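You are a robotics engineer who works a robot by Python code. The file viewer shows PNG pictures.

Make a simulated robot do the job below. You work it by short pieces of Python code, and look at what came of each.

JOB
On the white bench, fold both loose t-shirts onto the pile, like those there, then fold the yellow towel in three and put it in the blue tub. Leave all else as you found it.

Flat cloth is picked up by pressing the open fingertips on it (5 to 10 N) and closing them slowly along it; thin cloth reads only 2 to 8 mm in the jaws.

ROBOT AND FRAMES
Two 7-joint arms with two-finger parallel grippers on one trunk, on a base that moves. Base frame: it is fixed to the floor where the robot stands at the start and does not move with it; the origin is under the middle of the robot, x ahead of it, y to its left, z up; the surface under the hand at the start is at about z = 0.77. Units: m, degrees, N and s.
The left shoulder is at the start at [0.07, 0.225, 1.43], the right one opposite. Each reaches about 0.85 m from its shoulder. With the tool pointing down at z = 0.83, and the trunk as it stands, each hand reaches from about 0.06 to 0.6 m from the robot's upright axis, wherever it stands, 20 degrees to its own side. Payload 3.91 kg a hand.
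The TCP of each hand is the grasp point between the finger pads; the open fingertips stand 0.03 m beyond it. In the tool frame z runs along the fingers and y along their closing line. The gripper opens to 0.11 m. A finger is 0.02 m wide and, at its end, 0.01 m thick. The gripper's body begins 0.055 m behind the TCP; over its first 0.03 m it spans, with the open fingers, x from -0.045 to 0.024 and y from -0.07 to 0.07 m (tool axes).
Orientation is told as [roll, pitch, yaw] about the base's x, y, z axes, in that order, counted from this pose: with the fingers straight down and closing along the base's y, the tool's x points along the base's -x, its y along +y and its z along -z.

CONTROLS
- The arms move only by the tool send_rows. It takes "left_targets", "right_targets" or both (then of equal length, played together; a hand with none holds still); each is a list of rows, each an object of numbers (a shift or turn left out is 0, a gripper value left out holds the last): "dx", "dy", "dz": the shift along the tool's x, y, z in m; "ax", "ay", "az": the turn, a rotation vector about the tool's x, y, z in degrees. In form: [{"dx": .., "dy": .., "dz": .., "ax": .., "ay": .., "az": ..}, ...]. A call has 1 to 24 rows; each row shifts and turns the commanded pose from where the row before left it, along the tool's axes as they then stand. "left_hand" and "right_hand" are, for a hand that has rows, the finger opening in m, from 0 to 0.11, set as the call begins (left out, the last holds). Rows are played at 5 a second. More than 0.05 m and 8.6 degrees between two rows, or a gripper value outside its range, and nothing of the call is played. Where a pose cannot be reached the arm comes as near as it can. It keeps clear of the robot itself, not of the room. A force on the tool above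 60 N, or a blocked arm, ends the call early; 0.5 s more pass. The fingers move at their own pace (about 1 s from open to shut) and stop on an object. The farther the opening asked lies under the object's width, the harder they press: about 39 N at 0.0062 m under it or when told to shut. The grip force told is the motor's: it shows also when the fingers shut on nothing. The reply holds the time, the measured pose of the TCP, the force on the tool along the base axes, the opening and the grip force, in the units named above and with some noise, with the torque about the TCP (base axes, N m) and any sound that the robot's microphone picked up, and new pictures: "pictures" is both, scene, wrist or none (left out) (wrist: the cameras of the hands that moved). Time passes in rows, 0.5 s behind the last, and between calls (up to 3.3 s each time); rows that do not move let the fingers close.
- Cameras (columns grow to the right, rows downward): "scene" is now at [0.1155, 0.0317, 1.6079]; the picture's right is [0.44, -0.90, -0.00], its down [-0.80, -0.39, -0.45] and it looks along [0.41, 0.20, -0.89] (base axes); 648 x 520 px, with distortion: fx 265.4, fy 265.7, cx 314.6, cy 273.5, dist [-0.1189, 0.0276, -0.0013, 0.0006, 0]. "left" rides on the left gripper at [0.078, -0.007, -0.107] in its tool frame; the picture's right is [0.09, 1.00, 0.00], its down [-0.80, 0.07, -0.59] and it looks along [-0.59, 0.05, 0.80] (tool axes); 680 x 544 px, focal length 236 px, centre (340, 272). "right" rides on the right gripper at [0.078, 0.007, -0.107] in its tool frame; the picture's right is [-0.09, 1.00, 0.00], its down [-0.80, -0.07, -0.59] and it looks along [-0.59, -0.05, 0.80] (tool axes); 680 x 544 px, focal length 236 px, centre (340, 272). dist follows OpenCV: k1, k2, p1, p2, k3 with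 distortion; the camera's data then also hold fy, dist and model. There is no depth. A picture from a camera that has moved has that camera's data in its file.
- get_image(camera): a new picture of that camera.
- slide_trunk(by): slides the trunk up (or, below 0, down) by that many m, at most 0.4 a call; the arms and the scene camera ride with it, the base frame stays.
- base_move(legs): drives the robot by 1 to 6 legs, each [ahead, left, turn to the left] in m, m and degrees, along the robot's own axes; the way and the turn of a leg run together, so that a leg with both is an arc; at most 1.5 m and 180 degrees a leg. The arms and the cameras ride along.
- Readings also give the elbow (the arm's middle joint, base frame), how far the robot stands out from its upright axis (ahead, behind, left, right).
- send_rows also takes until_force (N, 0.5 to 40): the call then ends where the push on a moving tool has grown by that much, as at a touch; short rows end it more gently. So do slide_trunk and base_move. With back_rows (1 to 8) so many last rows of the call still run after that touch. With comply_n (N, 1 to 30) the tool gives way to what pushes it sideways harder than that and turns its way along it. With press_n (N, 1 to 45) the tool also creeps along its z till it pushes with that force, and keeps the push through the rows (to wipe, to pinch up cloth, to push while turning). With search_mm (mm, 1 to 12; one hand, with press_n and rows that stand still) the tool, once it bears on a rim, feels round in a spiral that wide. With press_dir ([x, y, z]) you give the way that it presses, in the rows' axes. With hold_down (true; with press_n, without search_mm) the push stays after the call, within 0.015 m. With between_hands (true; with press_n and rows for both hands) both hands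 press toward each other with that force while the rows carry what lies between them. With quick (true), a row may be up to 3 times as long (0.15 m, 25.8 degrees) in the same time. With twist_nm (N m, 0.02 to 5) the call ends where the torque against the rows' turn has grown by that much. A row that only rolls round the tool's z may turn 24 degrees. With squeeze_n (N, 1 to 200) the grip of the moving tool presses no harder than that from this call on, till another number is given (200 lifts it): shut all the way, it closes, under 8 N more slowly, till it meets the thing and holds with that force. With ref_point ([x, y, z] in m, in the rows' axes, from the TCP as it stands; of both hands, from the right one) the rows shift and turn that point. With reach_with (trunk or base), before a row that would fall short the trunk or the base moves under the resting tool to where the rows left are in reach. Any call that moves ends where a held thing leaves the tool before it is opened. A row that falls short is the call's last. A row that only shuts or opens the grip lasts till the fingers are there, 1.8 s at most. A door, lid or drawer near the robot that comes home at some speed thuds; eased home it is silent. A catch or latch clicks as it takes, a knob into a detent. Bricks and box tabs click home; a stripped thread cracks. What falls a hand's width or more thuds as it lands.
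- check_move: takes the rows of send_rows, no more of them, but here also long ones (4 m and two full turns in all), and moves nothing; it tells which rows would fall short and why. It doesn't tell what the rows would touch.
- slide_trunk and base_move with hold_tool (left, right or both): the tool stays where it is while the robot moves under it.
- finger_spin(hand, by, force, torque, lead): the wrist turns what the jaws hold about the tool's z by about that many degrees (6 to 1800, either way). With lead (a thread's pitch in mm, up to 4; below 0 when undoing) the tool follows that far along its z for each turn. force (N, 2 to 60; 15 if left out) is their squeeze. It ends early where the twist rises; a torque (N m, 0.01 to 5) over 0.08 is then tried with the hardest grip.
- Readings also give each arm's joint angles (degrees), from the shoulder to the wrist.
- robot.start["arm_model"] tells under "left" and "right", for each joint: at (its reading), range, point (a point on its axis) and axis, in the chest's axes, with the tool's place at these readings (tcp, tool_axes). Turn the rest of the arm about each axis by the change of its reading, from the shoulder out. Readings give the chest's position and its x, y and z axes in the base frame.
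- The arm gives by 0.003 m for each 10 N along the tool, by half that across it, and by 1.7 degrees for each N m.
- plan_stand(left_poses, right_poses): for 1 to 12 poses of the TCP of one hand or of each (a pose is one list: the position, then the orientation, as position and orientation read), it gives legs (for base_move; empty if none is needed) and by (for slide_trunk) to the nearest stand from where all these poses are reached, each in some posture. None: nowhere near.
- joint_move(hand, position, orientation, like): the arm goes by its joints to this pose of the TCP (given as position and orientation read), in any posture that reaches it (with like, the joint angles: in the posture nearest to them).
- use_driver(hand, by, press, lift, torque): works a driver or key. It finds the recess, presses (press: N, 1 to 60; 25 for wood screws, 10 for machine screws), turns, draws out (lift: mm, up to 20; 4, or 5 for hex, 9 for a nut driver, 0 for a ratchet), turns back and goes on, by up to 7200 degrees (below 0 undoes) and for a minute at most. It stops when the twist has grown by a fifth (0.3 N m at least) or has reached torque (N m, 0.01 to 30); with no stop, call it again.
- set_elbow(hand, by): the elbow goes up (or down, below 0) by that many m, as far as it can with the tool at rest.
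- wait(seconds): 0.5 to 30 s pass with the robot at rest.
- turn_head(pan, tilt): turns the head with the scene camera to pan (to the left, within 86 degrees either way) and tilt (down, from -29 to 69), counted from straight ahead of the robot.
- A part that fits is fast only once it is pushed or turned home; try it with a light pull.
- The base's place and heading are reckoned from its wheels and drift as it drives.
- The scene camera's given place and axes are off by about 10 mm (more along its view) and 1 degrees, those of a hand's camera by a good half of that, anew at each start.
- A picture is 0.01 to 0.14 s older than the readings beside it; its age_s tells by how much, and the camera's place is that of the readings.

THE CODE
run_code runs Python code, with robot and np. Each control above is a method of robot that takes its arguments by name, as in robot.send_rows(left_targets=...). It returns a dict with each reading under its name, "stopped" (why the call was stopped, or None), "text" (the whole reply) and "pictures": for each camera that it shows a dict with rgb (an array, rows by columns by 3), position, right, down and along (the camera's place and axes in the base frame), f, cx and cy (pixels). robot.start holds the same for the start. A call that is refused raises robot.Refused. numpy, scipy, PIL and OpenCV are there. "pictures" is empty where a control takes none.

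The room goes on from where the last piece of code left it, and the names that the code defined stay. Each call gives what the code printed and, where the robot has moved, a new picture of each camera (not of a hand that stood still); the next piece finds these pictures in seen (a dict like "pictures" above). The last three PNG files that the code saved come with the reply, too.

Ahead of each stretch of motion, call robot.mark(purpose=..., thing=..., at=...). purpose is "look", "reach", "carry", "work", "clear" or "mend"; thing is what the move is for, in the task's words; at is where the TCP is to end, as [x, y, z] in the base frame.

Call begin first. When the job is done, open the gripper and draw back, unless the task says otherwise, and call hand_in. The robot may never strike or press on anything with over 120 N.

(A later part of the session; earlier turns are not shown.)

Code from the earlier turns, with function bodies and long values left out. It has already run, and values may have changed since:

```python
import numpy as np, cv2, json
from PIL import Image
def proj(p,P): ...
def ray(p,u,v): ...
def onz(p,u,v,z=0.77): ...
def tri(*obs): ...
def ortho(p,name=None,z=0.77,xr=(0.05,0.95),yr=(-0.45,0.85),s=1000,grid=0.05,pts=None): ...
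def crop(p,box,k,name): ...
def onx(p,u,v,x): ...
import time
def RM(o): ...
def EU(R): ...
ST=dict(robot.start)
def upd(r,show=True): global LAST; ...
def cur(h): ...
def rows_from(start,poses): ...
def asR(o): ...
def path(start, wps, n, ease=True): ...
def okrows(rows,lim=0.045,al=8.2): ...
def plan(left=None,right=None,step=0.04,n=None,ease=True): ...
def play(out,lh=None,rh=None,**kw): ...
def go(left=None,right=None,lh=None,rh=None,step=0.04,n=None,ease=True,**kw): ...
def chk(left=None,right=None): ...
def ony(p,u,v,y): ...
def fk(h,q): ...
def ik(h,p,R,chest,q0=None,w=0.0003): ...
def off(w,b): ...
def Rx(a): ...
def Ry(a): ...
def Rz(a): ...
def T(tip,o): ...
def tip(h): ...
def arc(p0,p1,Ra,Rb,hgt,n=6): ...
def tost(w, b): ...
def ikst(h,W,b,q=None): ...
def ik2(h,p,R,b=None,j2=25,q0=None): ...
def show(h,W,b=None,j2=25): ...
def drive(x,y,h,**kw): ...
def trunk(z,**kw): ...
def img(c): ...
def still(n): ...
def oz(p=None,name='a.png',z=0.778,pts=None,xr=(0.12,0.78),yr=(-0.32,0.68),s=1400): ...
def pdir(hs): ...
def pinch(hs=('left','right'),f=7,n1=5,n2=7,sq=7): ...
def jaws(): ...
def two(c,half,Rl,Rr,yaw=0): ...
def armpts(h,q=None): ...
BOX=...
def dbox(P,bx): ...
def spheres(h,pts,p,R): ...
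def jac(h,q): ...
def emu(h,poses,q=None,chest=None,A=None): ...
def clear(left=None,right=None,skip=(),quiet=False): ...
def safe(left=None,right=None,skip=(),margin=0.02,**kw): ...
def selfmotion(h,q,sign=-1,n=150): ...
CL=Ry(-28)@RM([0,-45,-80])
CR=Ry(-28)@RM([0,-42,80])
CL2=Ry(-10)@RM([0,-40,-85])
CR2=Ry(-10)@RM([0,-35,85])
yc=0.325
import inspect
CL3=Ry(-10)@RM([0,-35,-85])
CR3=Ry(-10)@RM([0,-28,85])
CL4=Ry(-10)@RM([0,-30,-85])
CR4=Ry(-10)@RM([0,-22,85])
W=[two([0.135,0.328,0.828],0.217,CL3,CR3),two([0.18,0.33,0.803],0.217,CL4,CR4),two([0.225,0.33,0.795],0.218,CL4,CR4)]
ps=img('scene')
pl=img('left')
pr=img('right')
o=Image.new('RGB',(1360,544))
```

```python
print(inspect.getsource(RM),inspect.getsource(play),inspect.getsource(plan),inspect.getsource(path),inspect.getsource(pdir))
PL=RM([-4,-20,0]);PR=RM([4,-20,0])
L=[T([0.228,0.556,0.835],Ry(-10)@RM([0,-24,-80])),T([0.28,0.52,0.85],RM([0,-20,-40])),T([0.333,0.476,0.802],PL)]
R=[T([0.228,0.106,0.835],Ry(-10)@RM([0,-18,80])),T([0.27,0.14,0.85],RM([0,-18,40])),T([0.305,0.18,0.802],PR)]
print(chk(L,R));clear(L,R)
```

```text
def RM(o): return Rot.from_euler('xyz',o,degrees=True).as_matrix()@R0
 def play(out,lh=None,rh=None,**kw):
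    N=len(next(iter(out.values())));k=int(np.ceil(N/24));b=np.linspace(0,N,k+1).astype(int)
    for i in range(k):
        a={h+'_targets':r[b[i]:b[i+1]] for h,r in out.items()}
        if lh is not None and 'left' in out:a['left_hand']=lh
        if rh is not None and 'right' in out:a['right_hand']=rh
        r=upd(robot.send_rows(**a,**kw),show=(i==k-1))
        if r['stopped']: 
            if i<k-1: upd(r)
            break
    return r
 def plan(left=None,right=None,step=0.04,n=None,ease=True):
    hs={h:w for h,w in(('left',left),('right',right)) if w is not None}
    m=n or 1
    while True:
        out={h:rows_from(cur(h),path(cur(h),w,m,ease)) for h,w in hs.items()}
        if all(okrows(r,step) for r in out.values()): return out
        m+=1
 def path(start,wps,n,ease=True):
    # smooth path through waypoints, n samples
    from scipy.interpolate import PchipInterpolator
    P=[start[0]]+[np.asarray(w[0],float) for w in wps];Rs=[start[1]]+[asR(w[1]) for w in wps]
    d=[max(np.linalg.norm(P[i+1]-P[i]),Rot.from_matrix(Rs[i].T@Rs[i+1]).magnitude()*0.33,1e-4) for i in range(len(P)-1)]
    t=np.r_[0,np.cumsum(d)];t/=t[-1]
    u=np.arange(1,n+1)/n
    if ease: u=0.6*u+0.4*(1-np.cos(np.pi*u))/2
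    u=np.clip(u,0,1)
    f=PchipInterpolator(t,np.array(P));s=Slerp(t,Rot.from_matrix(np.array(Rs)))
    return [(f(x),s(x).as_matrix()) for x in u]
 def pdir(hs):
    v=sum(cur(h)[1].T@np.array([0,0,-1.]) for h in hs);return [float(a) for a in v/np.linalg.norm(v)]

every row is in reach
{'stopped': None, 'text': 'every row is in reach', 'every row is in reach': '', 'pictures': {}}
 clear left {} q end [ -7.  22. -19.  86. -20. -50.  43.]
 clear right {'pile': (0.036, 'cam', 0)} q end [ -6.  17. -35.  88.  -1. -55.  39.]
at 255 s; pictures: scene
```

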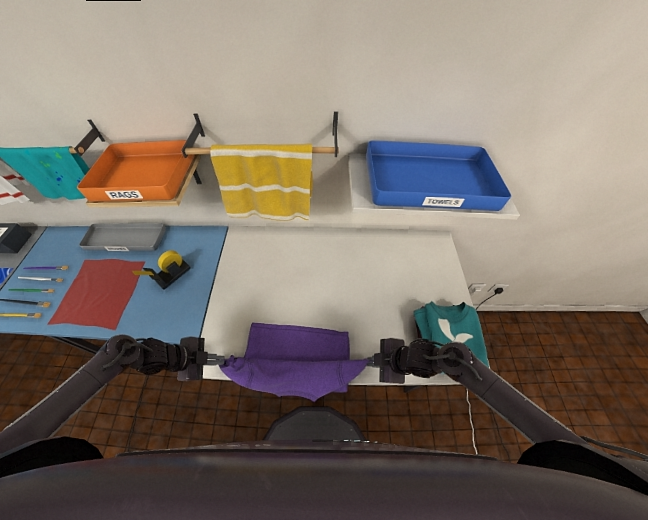

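```python
robot.mark(purpose='clear',thing='purple t-shirt cuffs',at=[0.222,0.565,0.86])
upd(robot.send_rows(left_targets=still(1),right_targets=still(1),left_hand=0.038,right_hand=0.038),show=False)
robot.mark(purpose='reach',thing='purple t-shirt hem corners',at=[0.323,0.476,0.83])
r=safe(L,R,lh=0.038,rh=0.038)
ps=img('scene');oz(ps,'a.png',xr=(0.0,0.6))
def hz(z=0.778,dx=0.09,dy=0.11,s=3500,name='h.png',hs=('left','right')):
    ims=[]
    for h in hs:
        t=tip(h);p,Rm=cur(h);g=ST[h+'_finger_gap']/2
        pts=[t+Rm@np.array([a,b,0]) for a in(-.01,.01) for b in(-g,g)]
        ims.append(ortho(img(h),None,z=z,xr=(t[0]-dx,t[0]+dx),yr=(t[1]-dy,t[1]+dy),s=s,grid=0.01*2,pts=pts))
    o=Image.new('RGB',(sum(i.width for i in ims),ims[0].height));x=0
    for i in ims:o.paste(i,(x,0));x+=i.width
    o.save(name)
hz();print(tip('left'),tip('right'))
```

```text
clear left {} q end [ -7.  22. -19.  86. -20. -50.  43.]
 clear right {'pile': (0.037, 'cam', 0)} q end [ -6.  16. -35.  88.  -1. -55.  39.]
t=259.9 stop=None
  l p[0.323 0.479 0.829] o[ -4. -20.  -0.] F[ 0.4 -0.6  1.4] gap 0.0384 gf 0
  r p[0.294 0.178 0.829] o[  4. -20.   0.] F[-0.4  0.6  1.4] gap 0.0380 gf 0
  left joints allow a turn about the tool's z of: [310.0, -90.0] | right joints allow a turn about the tool's z of: [70.0, -330.0] | stops so far: 1
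[0.333 0.477 0.801] [0.304 0.18  0.801]
at 260 s; pictures: scene, right, left, a.png, h.png
```

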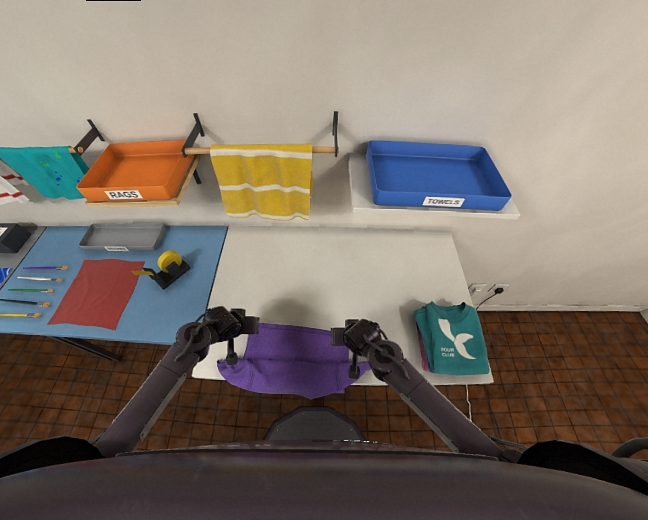

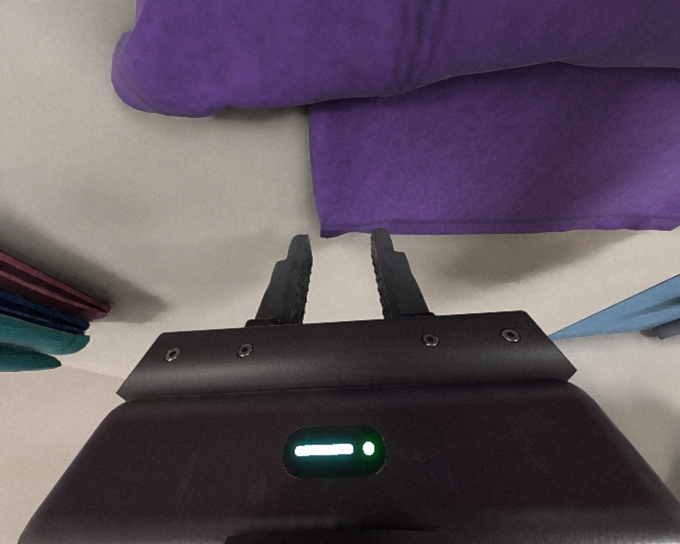

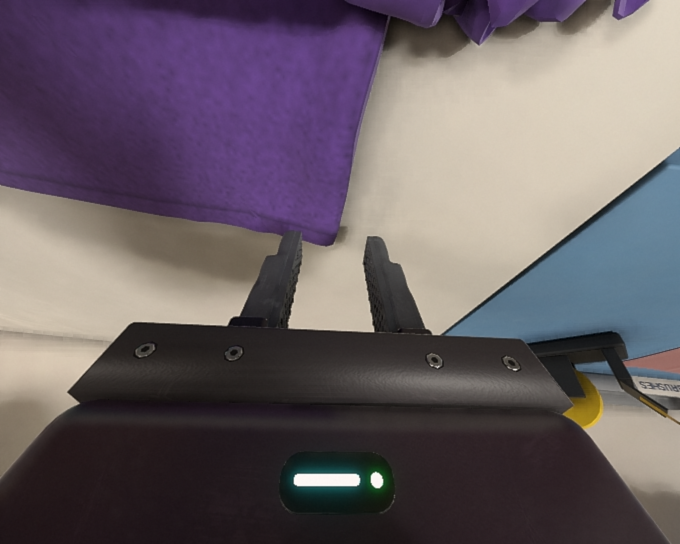

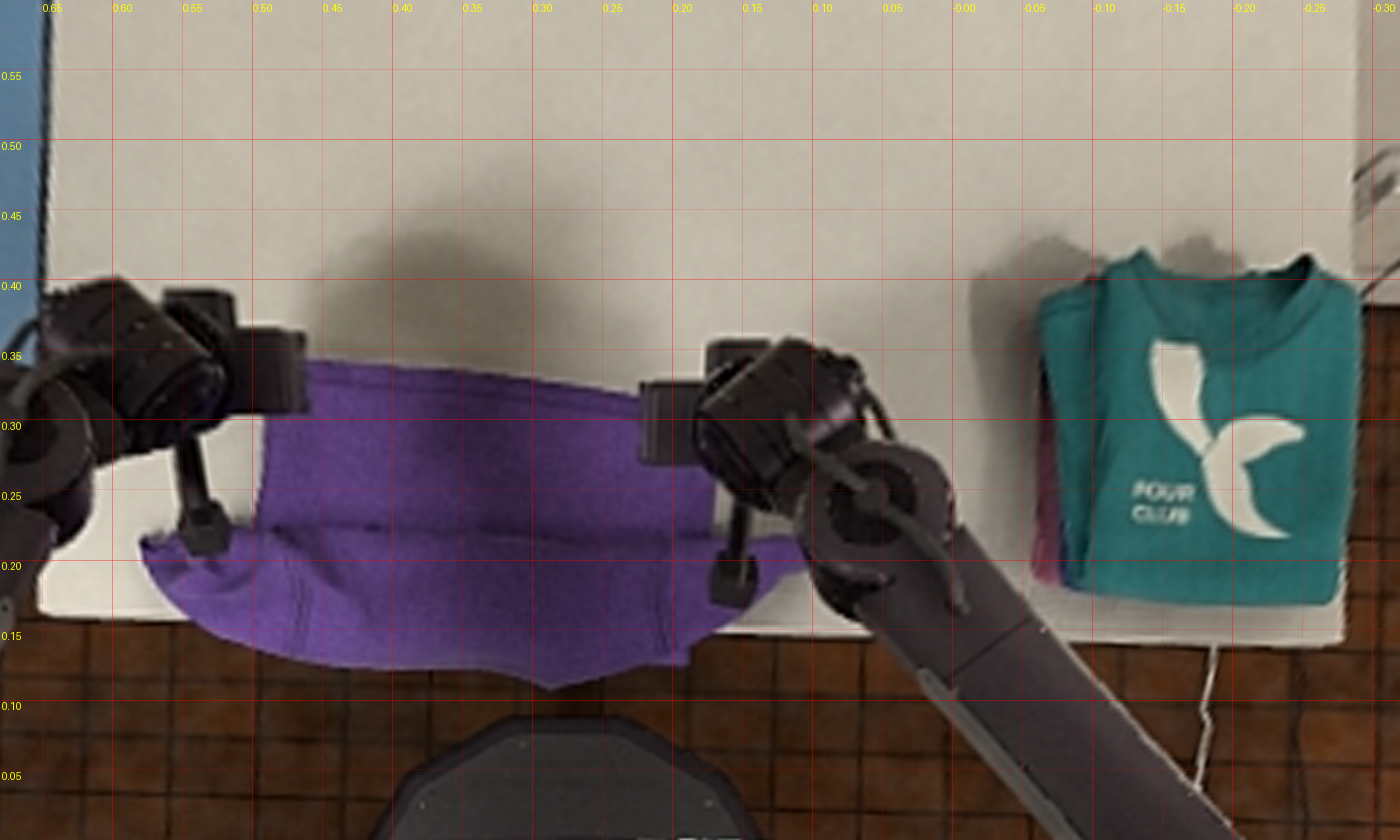

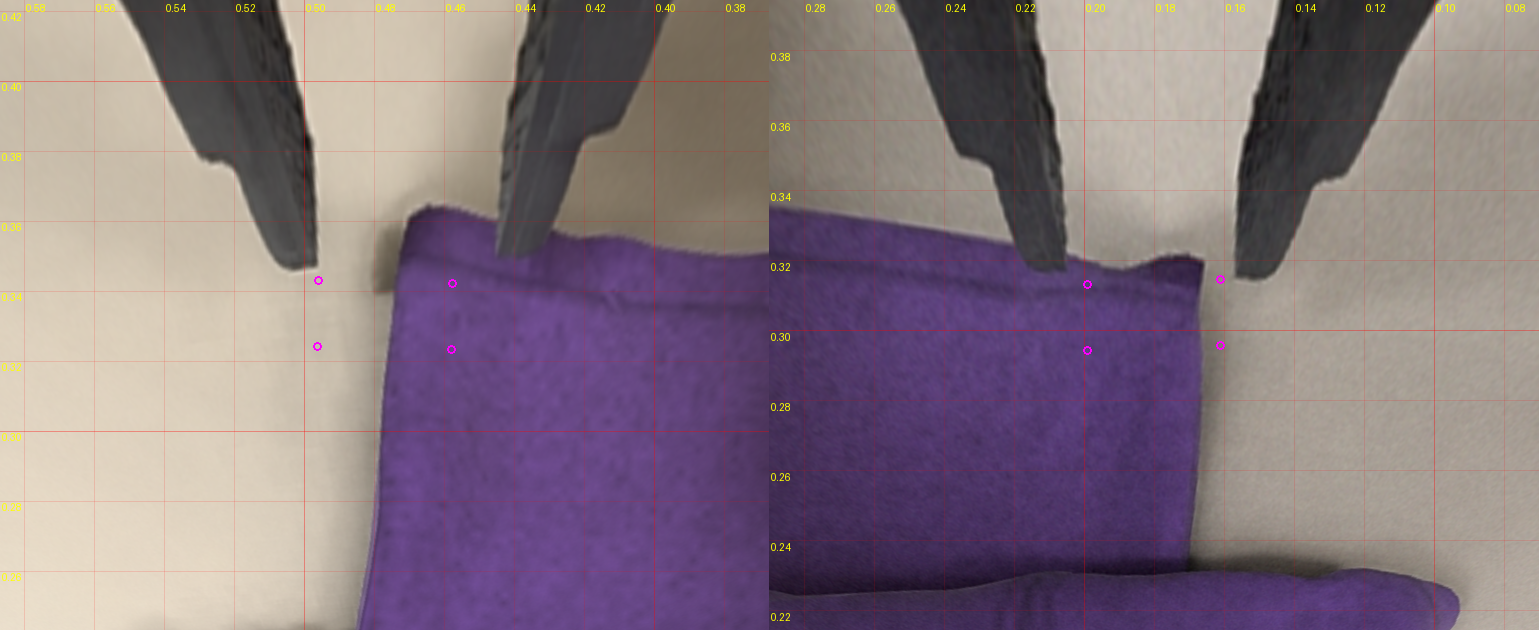

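```python
robot.mark(purpose='reach',thing='purple t-shirt hem corners',at=[0.328,0.464,0.808])
r=go([T([0.338,0.462,0.780],PL)],[T([0.304,0.180,0.780],PR)],n=3)
pinch()
jaws()
```

```text
t=260.8 stop=None
  l p[0.328 0.463 0.809] o[ -4. -20.  -0.] F[ 0.5 -2.   1.8] gap 0.0384 gf 0
  r p[0.294 0.178 0.809] o[  4. -20.   0.] F[-0.1 -0.2  1.7] gap 0.0380 gf 0
  left joints allow a turn about the tool's z of: [310.0, -90.0] | right joints allow a turn about the tool's z of: [70.0, -330.0] | stops so far: 1
t=262.2 stop=None
  l p[0.328 0.463 0.804] o[ -4. -20.   0.] F[-0.2 -1.   4.7] gap 0.0384 gf 0
  r p[0.294 0.178 0.803] o[  4. -20.   0.] F[-0.1 -0.1  3.2] gap 0.0380 gf 0
  left joints allow a turn about the tool's z of: [310.0, -90.0] | right joints allow a turn about the tool's z of: [70.0, -330.0] | stops so far: 1
  tips [array([0.338, 0.461, 0.775]), array([0.304, 0.18 , 0.775])]
t=266.5 stop=None
  l p[0.328 0.461 0.803] o[ -5. -20.   0.] F[-1.6 -3.5  6.5] gap 0.0046 gf 7
  r p[0.294 0.18  0.803] o[  4. -20.  -0.] F[0.1 0.9 8.9] gap 0.0043 gf 10
  left joints allow a turn about the tool's z of: [310.0, -90.0] | right joints allow a turn about the tool's z of: [70.0, -330.0] | stops so far: 1
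  tips [array([0.338, 0.459, 0.775]), array([0.304, 0.182, 0.775])]
at 267 s; pictures: scene, right, left, j.png
```

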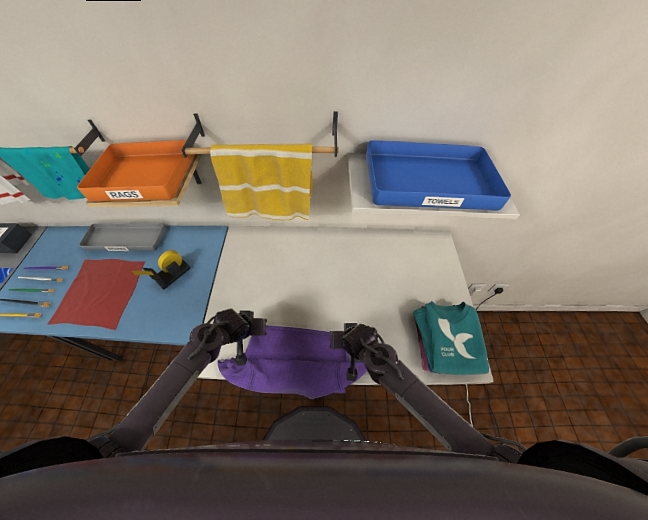

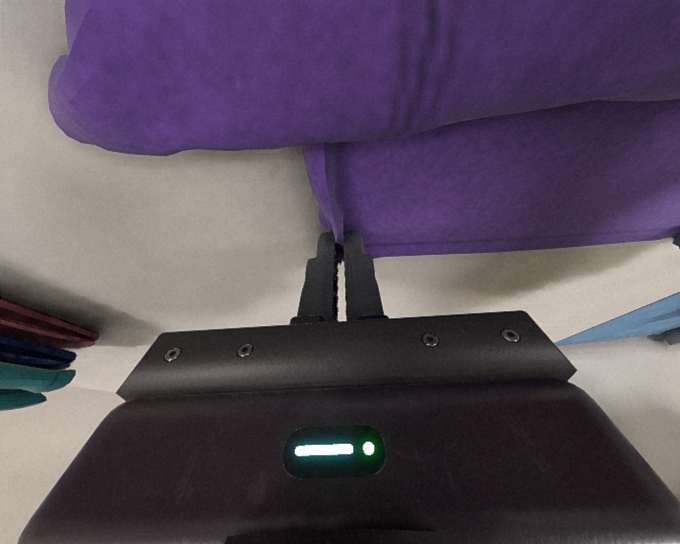

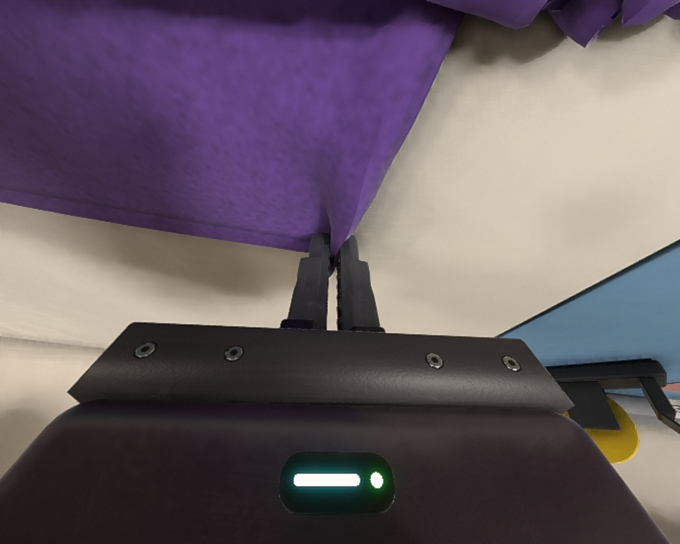

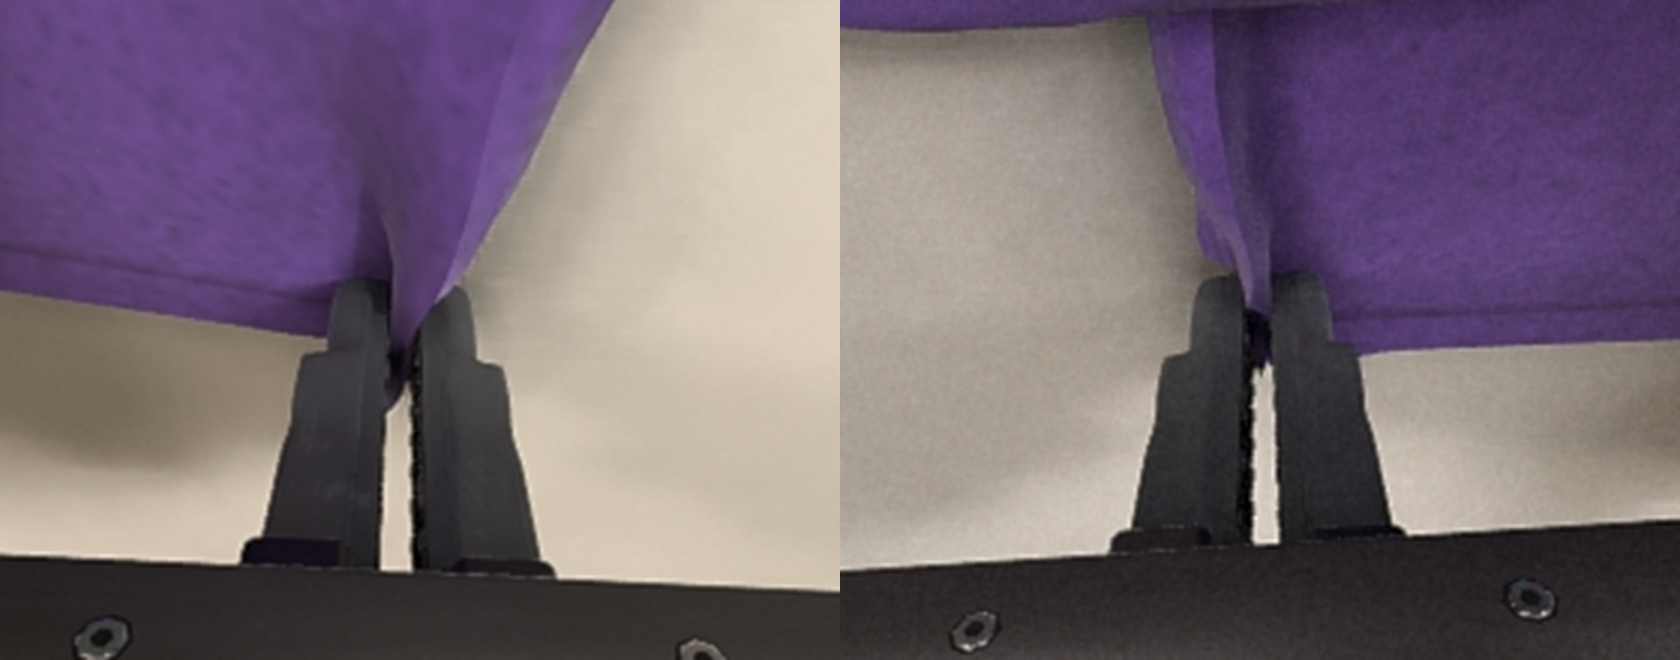

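```python
robot.mark(purpose='work',thing='purple t-shirt: lift by the hem to let it hang smooth',at=[0.22,0.32,1.05])
W=[two([0.318,0.32,0.86],0.139,RM([-4,-28,0]),RM([4,-28,0]),yaw=-4),two([0.28,0.32,0.96],0.139,RM([-4,-40,0]),RM([4,-40,0]),yaw=-1),two([0.24,0.32,1.02],0.139,RM([-4,-46,0]),RM([4,-46,0]))]
r=safe([w[0] for w in W],[w[1] for w in W],n=12,lh=0.0,rh=0.0,squeeze_n=30)
ps=img('scene');crop(ps,(170,250,470,480),4,'s.png')
```

```text
clear left {} q end [-44.  43. -26. 138.  31. -41.  21.]
 clear right {} q end [ -8.  36. -72. 131.  72. -48.   0.]
t=269.5 stop=None
  l p[0.219 0.46  1.037] o[ -3. -46.  -0.] F[-0.5 -2.1  0.6] gap 0.0029 gf 37
  r p[0.22  0.178 1.038] o[  3. -46.   0.] F[ 0.9  1.  -0.9] gap 0.0031 gf 39
  left joints allow a turn about the tool's z of: [200.0, -180.0] | right joints allow a turn about the tool's z of: [190.0, -180.0] | stops so far: 1
at 270 s; pictures: scene, right, left, s.png
```

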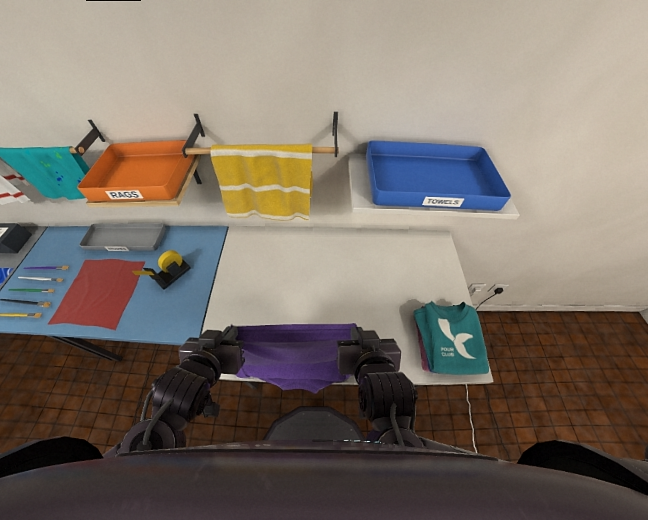

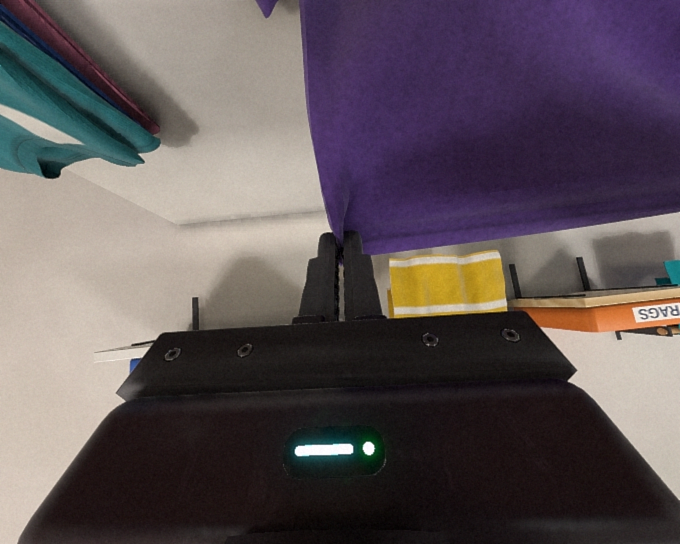

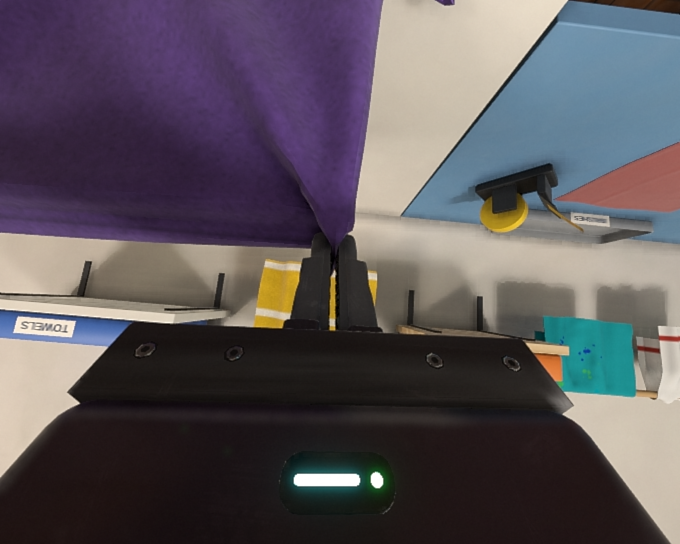

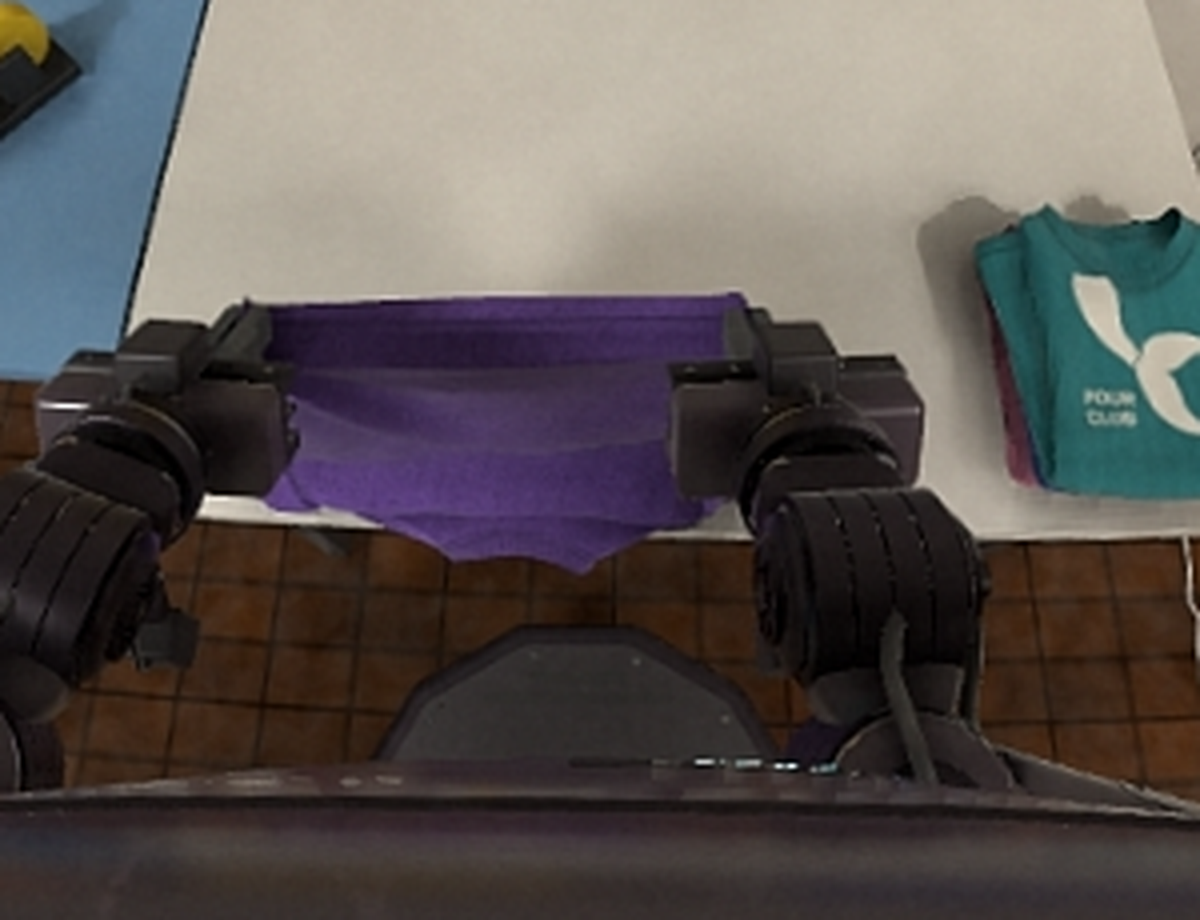

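```python
robot.mark(purpose='work',thing='purple t-shirt: draw it out flat on the bench',at=[0.60,0.32,0.81])
drive(-0.04,0.262,0)
W=[two([0.41,0.32,1.0],0.139,RM([-4,-42,0]),RM([4,-42,0]))]
r=safe([w[0] for w in W],[w[1] for w in W],lh=0.0,rh=0.0,squeeze_n=30)
trunk(1.365)
W=[two([0.51,0.32,0.87],0.139,RM([-4,-36,0]),RM([4,-36,0])),two([0.575,0.32,0.81],0.139,RM([-4,-32,0]),RM([4,-32,0])),two([0.61,0.32,0.79],0.139,RM([-4,-30,0]),RM([4,-30,0]))]
r=safe([w[0] for w in W],[w[1] for w in W],n=10,lh=0.0,rh=0.0,squeeze_n=30)
ps=img('scene');oz(ps,'a.png',xr=(0.1,0.75))
```

```text
t=271.5 stop=None
  l p[0.288 0.45  1.036] o[ -3. -46.  -1.] F[-1.2 -3.5  2.7] gap 0.0029 gf 37
  r p[0.29  0.169 1.037] o[  3. -46.   0.] F[-0.2  2.1  1.7] gap 0.0031 gf 39
  stops so far: 1
  base [-0.0426, 0.2652, 0.2] chest [-0.0354, 0.2643, 1.4205]
 clear left {} q end [-22.  36. -17. 125.  -3. -52.  42.]
 clear right {} q end [ -2.  30. -52. 119.  38. -61.  21.]
t=273.5 stop=None
  l p[0.388 0.462 1.023] o[ -4. -42.   0.] F[-1.7 -3.2  1.4] gap 0.0029 gf 37
  r p[0.388 0.18  1.023] o[  4. -42.  -0.] F[0.1 1.5 0.1] gap 0.0031 gf 39
  left joints allow a turn about the tool's z of: [260.0, -100.0] | right joints allow a turn about the tool's z of: [110.0, -360.0] | stops so far: 1
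t=274.9 stop=None
  l p[0.387 0.461 0.969] o[ -4. -42.   0.] F[-0.7 -4.2  2.1] gap 0.0029 gf 37
  r p[0.388 0.179 0.968] o[  4. -42.  -0.] F[-0.5  1.6 -0.6] gap 0.0031 gf 39
  stops so far: 1
  chest [-0.0378, 0.2647, 1.3652]
 clear left {'towel': (0.04, 'body', 29)} q end [ 26.  12. -23.  52. -17. -40.  36.]
 clear right {'shelf': (0.031, 'j6', 27), 'towel': (0.058, 'body', 29)} q end [ 27.  -0. -26.  48.  -3. -43.  28.]
t=278.5 stop=None
  l p[0.597 0.462 0.814] o[ -4. -30.  -0.] F[-0.5 -2.7  0.8] gap 0.0029 gf 38
  r p[0.595 0.18  0.815] o[  4. -30.   0.] F[ 0.7  1.2 -0.1] gap 0.0031 gf 39
  left joints allow a turn about the tool's z of: [320.0, -100.0] | right joints allow a turn about the tool's z of: [40.0, -330.0] | stops so far: 1
at 279 s; pictures: scene, right, left, a.png
```

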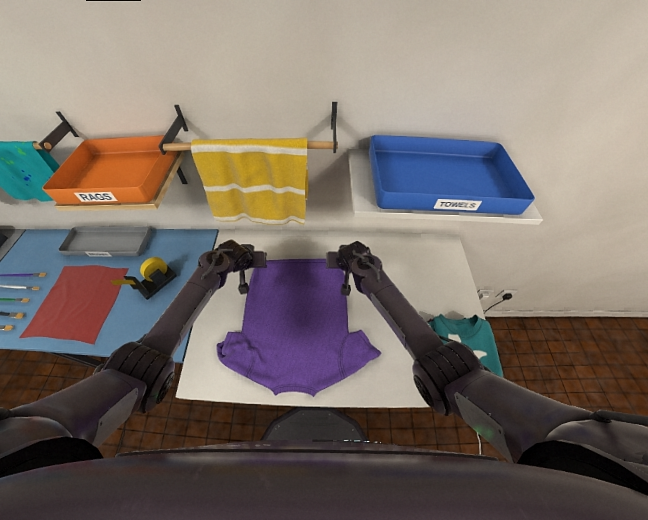

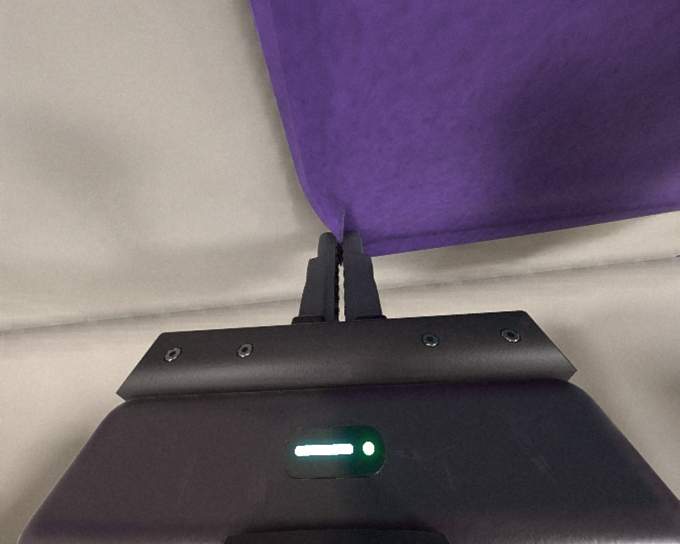

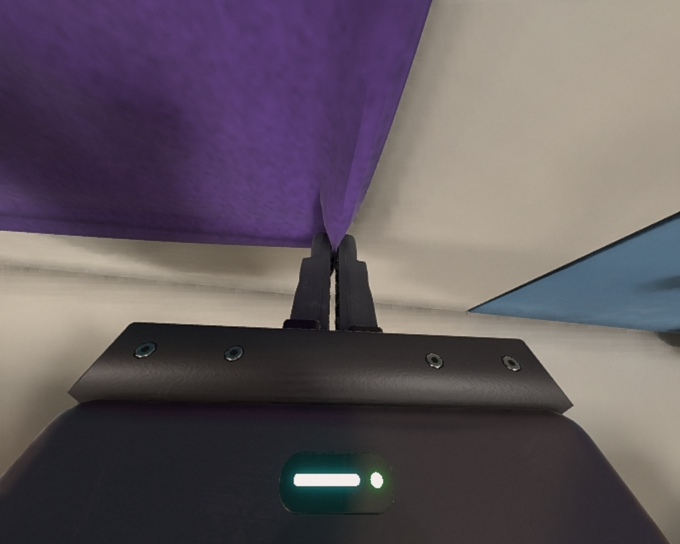

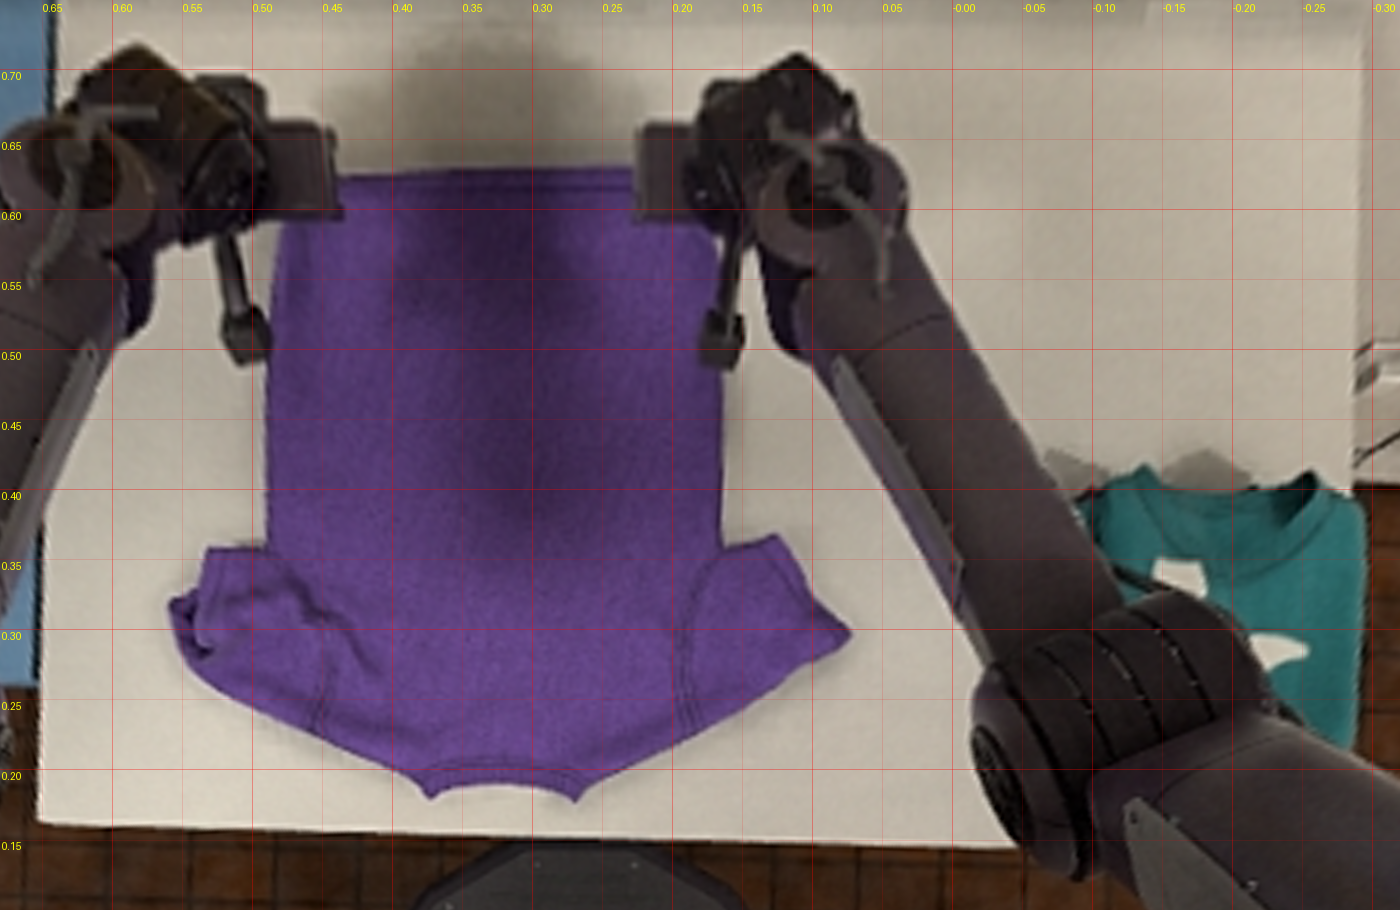

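```python
def pw(W):
    for p,o in W: print('   ',(np.array(p)+asR(o)@[0,0,0.03]).round(3),EU(asR(o)))
for nme in('Ln2','Rf2','Lf','Rn','Ln','Rf'):
    print(nme)
    try: pw(globals()[nme])
    except Exception as e: print(e)
def segd(a0,a1,b0,b1):
    u=np.linspace(0,1,15)[:,None];A=a0+(a1-a0)*u;B=b0+(b1-b0)*u
    return np.linalg.norm(A[:,None]-B[None],axis=-1).min()
def mutual(L,R,b=None):
    ql=qr=None
    for (pl_,ol),(pr_,or_) in zip(L,R):
        ql,el,A=ik2('left',pl_,ol,b,25,ql);qr,er,B=ik2('right',pr_,or_,b,25,qr)
        A=np.vstack([A[3:],pl_]);B=np.vstack([B[3:],pr_])
        d=min(segd(A[i],A[i+1],B[j],B[j+1]) for i in range(len(A)-1) for j in range(len(B)-1))
        print('  d %.3f e %.4f %.4f'%(d,el,er),ql.round(0),qr.round(0))
```

```text
Ln2
too many values to unpack (expected 2)
Rf2
too many values to unpack (expected 2)
Lf
too many values to unpack (expected 2)
Rn
too many values to unpack (expected 2)
Ln
too many values to unpack (expected 2)
Rf
too many values to unpack (expected 2)
at 279 s; pictures: none, as the robot has not moved
```

```python
for nme in('Ln2','Rf2','Lf','Rn','Ln','Rf'):
    print(nme,globals()[nme] if not isinstance(globals()[nme],list) else len(globals()[nme]))
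ym=0.236
N0=np.array([0.312,0.097,0.778]);N1=np.array([0.312,2*ym-N0[1],0.80])
F0=np.array([0.61,0.181,0.79]);F1=np.array([0.61,2*ym-F0[1],0.795])
RN0=Rz(25)@RM([4,-12,0]);RN1=Rz(-15)@RM([-42,-12,0])
RF0=RM([4,-30,0]);RF1=RM([-30,-30,0])
print(RN1[:,2],RF1[:,2])
LA=[T(N0,RN0)]+arc(N0,N1,RN0,RN1,0.8*(ym-N0[1]));RA=[T(F0,RF0)]+arc(F0,F1,RF0,RF1,0.8*(ym-F0[1]))
for b in [(-0.043,0.265,0,1.365),(-0.04,0.255,12,1.365)]:
    print(b);mutual(LA,RA,b)
chk(LA,RA)
```

```text
Ln2 [[ 0.111  0.99   0.084]
 [ 0.602  0.    -0.799]
 [-0.791  0.139 -0.596]]
Rf2 [[-0.523 -0.721  0.453]
 [-0.852  0.426 -0.305]
 [ 0.027 -0.546 -0.838]]
Lf [[-0.84  -0.404  0.361]
 [-0.392  0.913  0.111]
 [-0.375 -0.049 -0.926]]
Rn [[-0.978  0.011  0.208]
 [ 0.     0.999 -0.052]
 [-0.208 -0.051 -0.977]]
Ln [[-0.     1.     0.   ]
 [ 0.99   0.    -0.139]
 [-0.139 -0.    -0.99 ]]
Rf [[-0.506 -0.819  0.269]
 [-0.723  0.574  0.385]
 [-0.469  0.    -0.883]]
[-0.024 -0.686 -0.727] [ 0.433 -0.5   -0.75 ]
(-0.043, 0.265, 0, 1.365)
  d 0.134 e 0.0008 0.0000 [ 23. -19. -68.  48. -12. -78. 105.] [ 47.  11. -74.  42. -24. -30.  87.]
  d 0.105 e 0.0000 0.0000 [ 15.  -7. -62.  76.  -9. -83.  90.] [ 46.  10. -68.  46. -25. -42.  84.]
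  d 0.125 e 0.0000 0.0000 [  2.   2. -50.  98.  -8. -84.  69.] [ 45.   5. -65.  45. -21. -53.  79.]
  d 0.152 e 0.0000 0.0000 [-17.  -5. -25. 112. -16. -82.  41.] [ 47.  -4. -64.  37. -14. -59.  73.]
  d 0.169 e 0.0000 0.0050 [  2.  28. -28. 109. -71. -43. 105.] [ 50. -19. -64.  14.  -3. -56.  66.]
  d 0.198 e 0.0000 0.0357 [ -4.  29. -15.  99. -72. -29.  81.] [ 49. -19. -69.  17.  -3. -61.  70.]
  d 0.214 e 0.0000 0.0646 [  2.  29. -19.  79. -71. -14.  62.] [ 47. -19. -73.  18.  -3. -64.  73.]
(-0.04, 0.255, 12, 1.365)
  d 0.118 e 0.0284 0.0000 [ 19. -19. -76.  53.  -9. -77.  98.] [ 27.  23. -44.  61. -18. -42.  69.]
  d 0.098 e 0.0000 0.0000 [ 16. -14. -69.  69.  -9. -81.  85.] [ 29.  22. -46.  64. -17. -52.  70.]
  d 0.138 e 0.0000 0.0000 [  5.  -4. -56.  91. -11. -83.  66.] [ 34.  20. -52.  63. -17. -60.  76.]
  d 0.171 e 0.0000 0.0000 [-13.  -8. -33. 105. -13. -83.  34.] [ 39.  13. -57.  56. -17. -67.  80.]
  d 0.194 e 0.0105 0.0000 [ -9. -19.   2.  99. -80. -81.  59.] [ 43.   4. -61.  43. -12. -69.  79.]
  d 0.198 e 0.0000 0.0002 [ 14.  29. -38.  91. -70. -23.  84.] [ 50. -16. -62.  10.  -1. -61.  71.]
  d 0.213 e 0.0000 0.0298 [ 25.  31. -53.  72. -63.  -1.  69.] [ 49. -18. -65.   7.  -0. -63.  73.]
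left hand would fall short: row 1, 2 (row 1: the arm would meet the robot's body; short by 0.07 m and 5.0 degrees; another posture of the arm reaches the last pose; with reach_with the robot looks for a place from which the rows are in reach)
right hand would fall short: row 5, 6, 7 (row 5: the arm would meet the robot's body; short by 0.004 m and 1.0 degrees; the last pose is in reach with the trunk moved by -0.3 m; with reach_with the robot looks for a place from which the rows are in reach)
at 279 s; pictures: scene
```

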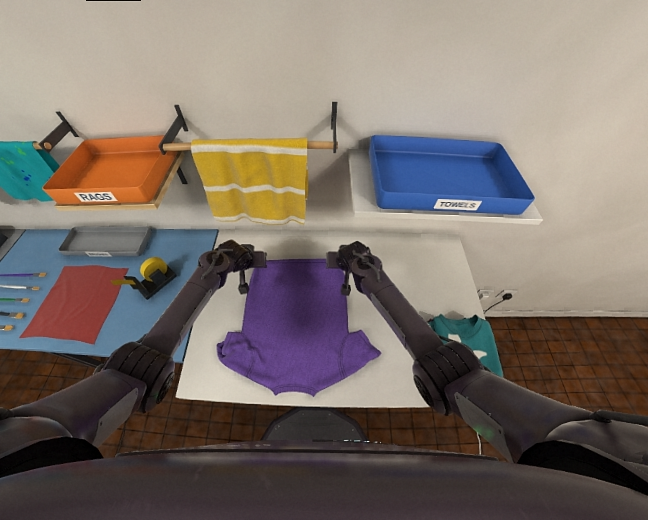

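```python
RN0=Rz(25)@RM([2,-12,0]);RN1=Rz(-15)@RM([-42,-12,0])
RF0=RM([4,-30,0]);RF1=RM([-20,-38,0])
LA=[T(N0,RN0)]+arc(N0,N1,RN0,RN1,0.8*(ym-N0[1]));RA=[T(F0,RF0)]+arc(F0,F1,RF0,RF1,0.8*(ym-F0[1]))
import io,contextlib
def qchk(L,R,b=None):
    a={}
    for h,w in(('left',L),('right',R)):
        if w is not None:
            if b is not None:w=tost(w,b)
            a[h+'_targets']=rows_from(cur(h),[(np.array(p,float),asR(o)) for p,o in w])
    return robot.check_move(**a)['text']
pre=[T([0.40,0.35,0.88],RM([0,-15,0])),T([0.32,0.15,0.84],RN0)]
for b in [(-0.04,0.20,0,1.33),(-0.04,0.20,8,1.33),(-0.04,0.17,12,1.33),(-0.04,0.2,12,1.30),(-0.04,0.22,5,1.30),(-0.04,0.17,5,1.30),(-0.04,0.15,15,1.36),(-0.04,0.18,10,1.36)]:
    print(b,qchk(pre+LA,[RA[0]]*2+RA,b)[:420])
```

```text
(-0.04, 0.2, 0, 1.33) left hand would fall short: row 6, 8, 9 (row 6: the arm would meet the robot's body; short by 0.01 m and 1.0 degrees; another posture of the arm reaches the last pose; with reach_with the robot looks for a place from which the rows are in reach)
right hand would fall short: row 8, 9 (row 8: the arm would meet the robot's body; short by 0.027 m and 4.0 degrees; the last pose is in reach with the trunk moved by -0.3 m;
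(-0.04, 0.2, 8, 1.33) left hand would fall short: row 3, 6, 8, 9 (row 3: the arm would meet the robot's body; short by 0.017 m and 0.0 degrees; another posture of the arm reaches the last pose; with reach_with the robot looks for a place from which the rows are in reach)
right hand would fall short: row 9 (row 9: the arm would meet the robot's body; short by 0.02 m and 3.0 degrees; the last pose is in reach with the trunk moved by -0.15 m
(-0.04, 0.17, 12, 1.33) left hand would fall short: row 6, 8, 9 (row 6: the arm would meet the robot's body; short by 0.038 m and 5.0 degrees; another posture of the arm reaches the last pose; with reach_with the robot looks for a place from which the rows are in reach)
right hand would fall short: row 9 (row 9: the arm is stretched; short by 0.022 m and 4.0 degrees; the last pose is in reach with the trunk moved by -0.15 m; with reach_with
(-0.04, 0.2, 12, 1.3) left hand would fall short: row 2, 3, 4 (row 2: the arm would meet the other arm; short by 0.037 m and 4.0 degrees; another posture of the arm reaches the last pose; with reach_with the robot looks for a place from which the rows are in reach)
(-0.04, 0.22, 5, 1.3) left hand would fall short: row 3 (row 3: the arm would meet the other arm; short by 0.041 m and 0.0 degrees; another posture of the arm reaches the last pose; with reach_with the robot looks for a place from which the rows are in reach)
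right hand would fall short: row 9 (row 9: the arm would meet the robot's body; short by 0.009 m and 2.0 degrees; the last pose is in reach with the trunk moved by -0.1 m; with reach
(-0.04, 0.17, 5, 1.3) left hand would fall short: row 7, 8, 9 (row 7: the arm would meet the robot's body; short by 0.074 m and 10.0 degrees; another posture of the arm reaches the last pose; with reach_with the robot looks for a place from which the rows are in reach)
right hand would fall short: row 8, 9 (row 8: the arm would meet the robot's body; short by 0.014 m and 2.0 degrees; the last pose is in reach with the trunk moved by -0.2 
(-0.04, 0.15, 15, 1.36) left hand would fall short: row 6, 7, 8, 9 (row 6: the arm would meet the robot's body; short by 0.03 m and 4.0 degrees; another posture of the arm reaches the last pose; with reach_with the robot looks for a place from which the rows are in reach)
right hand would fall short: row 8, 9 (row 8: the arm would meet the robot's body; short by 0.011 m and 2.0 degrees; the last pose is in reach with the trunk moved by -0.2
(-0.04, 0.18, 10, 1.36) left hand would fall short: row 3, 6, 7, 8, 9 (row 3: the arm would meet the robot's body; short by 0.009 m and 0.0 degrees; another posture of the arm reaches the last pose; with reach_with the robot looks for a place from which the rows are in reach)
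right hand would fall short: row 8, 9 (row 8: the arm would meet the robot's body; short by 0.013 m and 2.0 degrees; the last pose is in reach with the trunk moved by
at 279 s; pictures: scene
```

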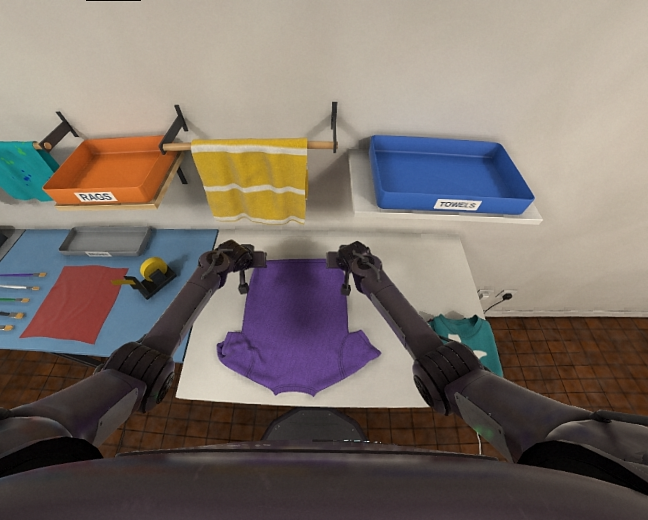

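```python
import re,itertools
def short(t):
    if 'every row' in t:return 0
    s=0
    for ln in t.split('\n'):
        m=re.search(r'fall short: row ([\d, ]+)\(',ln)
        if m:
            k=len(m.group(1).split(','));d=re.search(r'short by ([\d.]+) m',ln)
            s+=k*0.01+(float(d.group(1)) if d else 0.05)
    return s
def foldR(rr,rp,lp,fe=-18,ne=-40):
    RN0=Rz(25)@RM([2,lp,0]);RN1=Rz(-15)@RM([ne,-10,0]);RF0=RM([rr,rp,0]);RF1=RM([fe,-38,0])
    LA=[T(N0,RN0)]+arc(N0,N1,RN0,RN1,0.8*(ym-N0[1]),8);RA=[T(F0,RF0)]+arc(F0,F1,RF0,RF1,0.8*(ym-F0[1]),8)
    pre=[T([0.50,0.46,0.86],RM([0,-22,0])),T([0.38,0.36,0.88],RM([0,-15,10])),T([0.32,0.2,0.85],RN0)]
    return pre+LA,[RA[0]]*3+RA
rng=np.random.default_rng(0);res=[];t0=time.time()
while time.time()-t0<100:
    b=(-0.038,round(rng.uniform(0.18,0.27),3),round(rng.uniform(-4,18)),round(rng.uniform(1.28,1.38),3));rr=rng.choice([4,12,20]);rp=rng.choice([-30,-36]);lp=rng.choice([-18,-10,-2])
    t=qchk(*foldR(rr,rp,lp),b);res.append((short(t),b,rr,rp,lp,t))
res.sort(key=lambda a:a[0]);print(len(res))
for a in res[:12]:print(a[:5],re.sub(r'; (another|the last|with reach)[^\n]*','',a[5]))
```

```text
120
(0.034, (-0.038, 0.258, 15, 1.331), np.int64(4), np.int64(-36), np.int64(-10)) left hand would fall short: row 3, 4, 5 (row 3: the arm would meet the robot's body; short by 0.004 m and 0.0 degrees
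(0.034, (-0.038, 0.244, 6, 1.331), np.int64(4), np.int64(-36), np.int64(-2)) left hand would fall short: row 3, 4, 5 (row 3: the arm would meet the other arm; short by 0.004 m and 0.0 degrees
(0.036, (-0.038, 0.257, 1, 1.294), np.int64(4), np.int64(-36), np.int64(-18)) left hand would fall short: row 3, 4, 5 (row 3: the arm would meet the other arm; short by 0.006 m and 0.0 degrees
(0.038, (-0.038, 0.264, -2, 1.28), np.int64(4), np.int64(-36), np.int64(-18)) left hand would fall short: row 3, 4, 5 (row 3: the arm would meet the other arm; short by 0.008 m and 1.0 degrees
(0.040999999999999995, (-0.038, 0.268, 9, 1.281), np.int64(4), np.int64(-36), np.int64(-2)) left hand would fall short: row 3, 4, 5 (row 3: the arm would meet the robot's body; short by 0.011 m and 1.0 degrees
(0.047, (-0.038, 0.27, 3, 1.298), np.int64(4), np.int64(-36), np.int64(-18)) left hand would fall short: row 3, 4, 5, 9 (row 3: the arm would meet the other arm; short by 0.007 m and 1.0 degrees
(0.05, (-0.038, 0.269, 14, 1.358), np.int64(4), np.int64(-36), np.int64(-10)) left hand would fall short: row 3, 4, 5, 12 (row 3: the arm would meet the robot's body; short by 0.01 m and 1.0 degrees
(0.055, (-0.038, 0.263, 17, 1.281), np.int64(4), np.int64(-36), np.int64(-18)) left hand would fall short: row 3, 4, 5, 6 (row 3: the arm would meet the robot's body; short by 0.015 m and 1.0 degrees
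(0.061, (-0.038, 0.264, 14, 1.28), np.int64(12), np.int64(-36), np.int64(-10)) left hand would fall short: row 3, 4, 5, 6, 7 (row 3: the arm would meet the robot's body; short by 0.011 m and 1.0 degrees
(0.061, (-0.038, 0.258, 11, 1.309), np.int64(12), np.int64(-30), np.int64(-2)) left hand would fall short: row 3, 4, 5, 6, 7 (row 3: the arm would meet the robot's body; short by 0.011 m and 1.0 degrees
(0.061, (-0.038, 0.266, 9, 1.332), np.int64(20), np.int64(-36), np.int64(-2)) left hand would fall short: row 3, 4, 5, 6, 7 (row 3: the arm would meet the robot's body; short by 0.011 m and 1.0 degrees
(0.063, (-0.038, 0.182, 0, 1.368), np.int64(4), np.int64(-36), np.int64(-18)) right hand would fall short: row 9, 10, 11, 12 (row 9: the arm would meet the robot's body; short by 0.023 m and 2.0 degrees
at 279 s; pictures: scene
```

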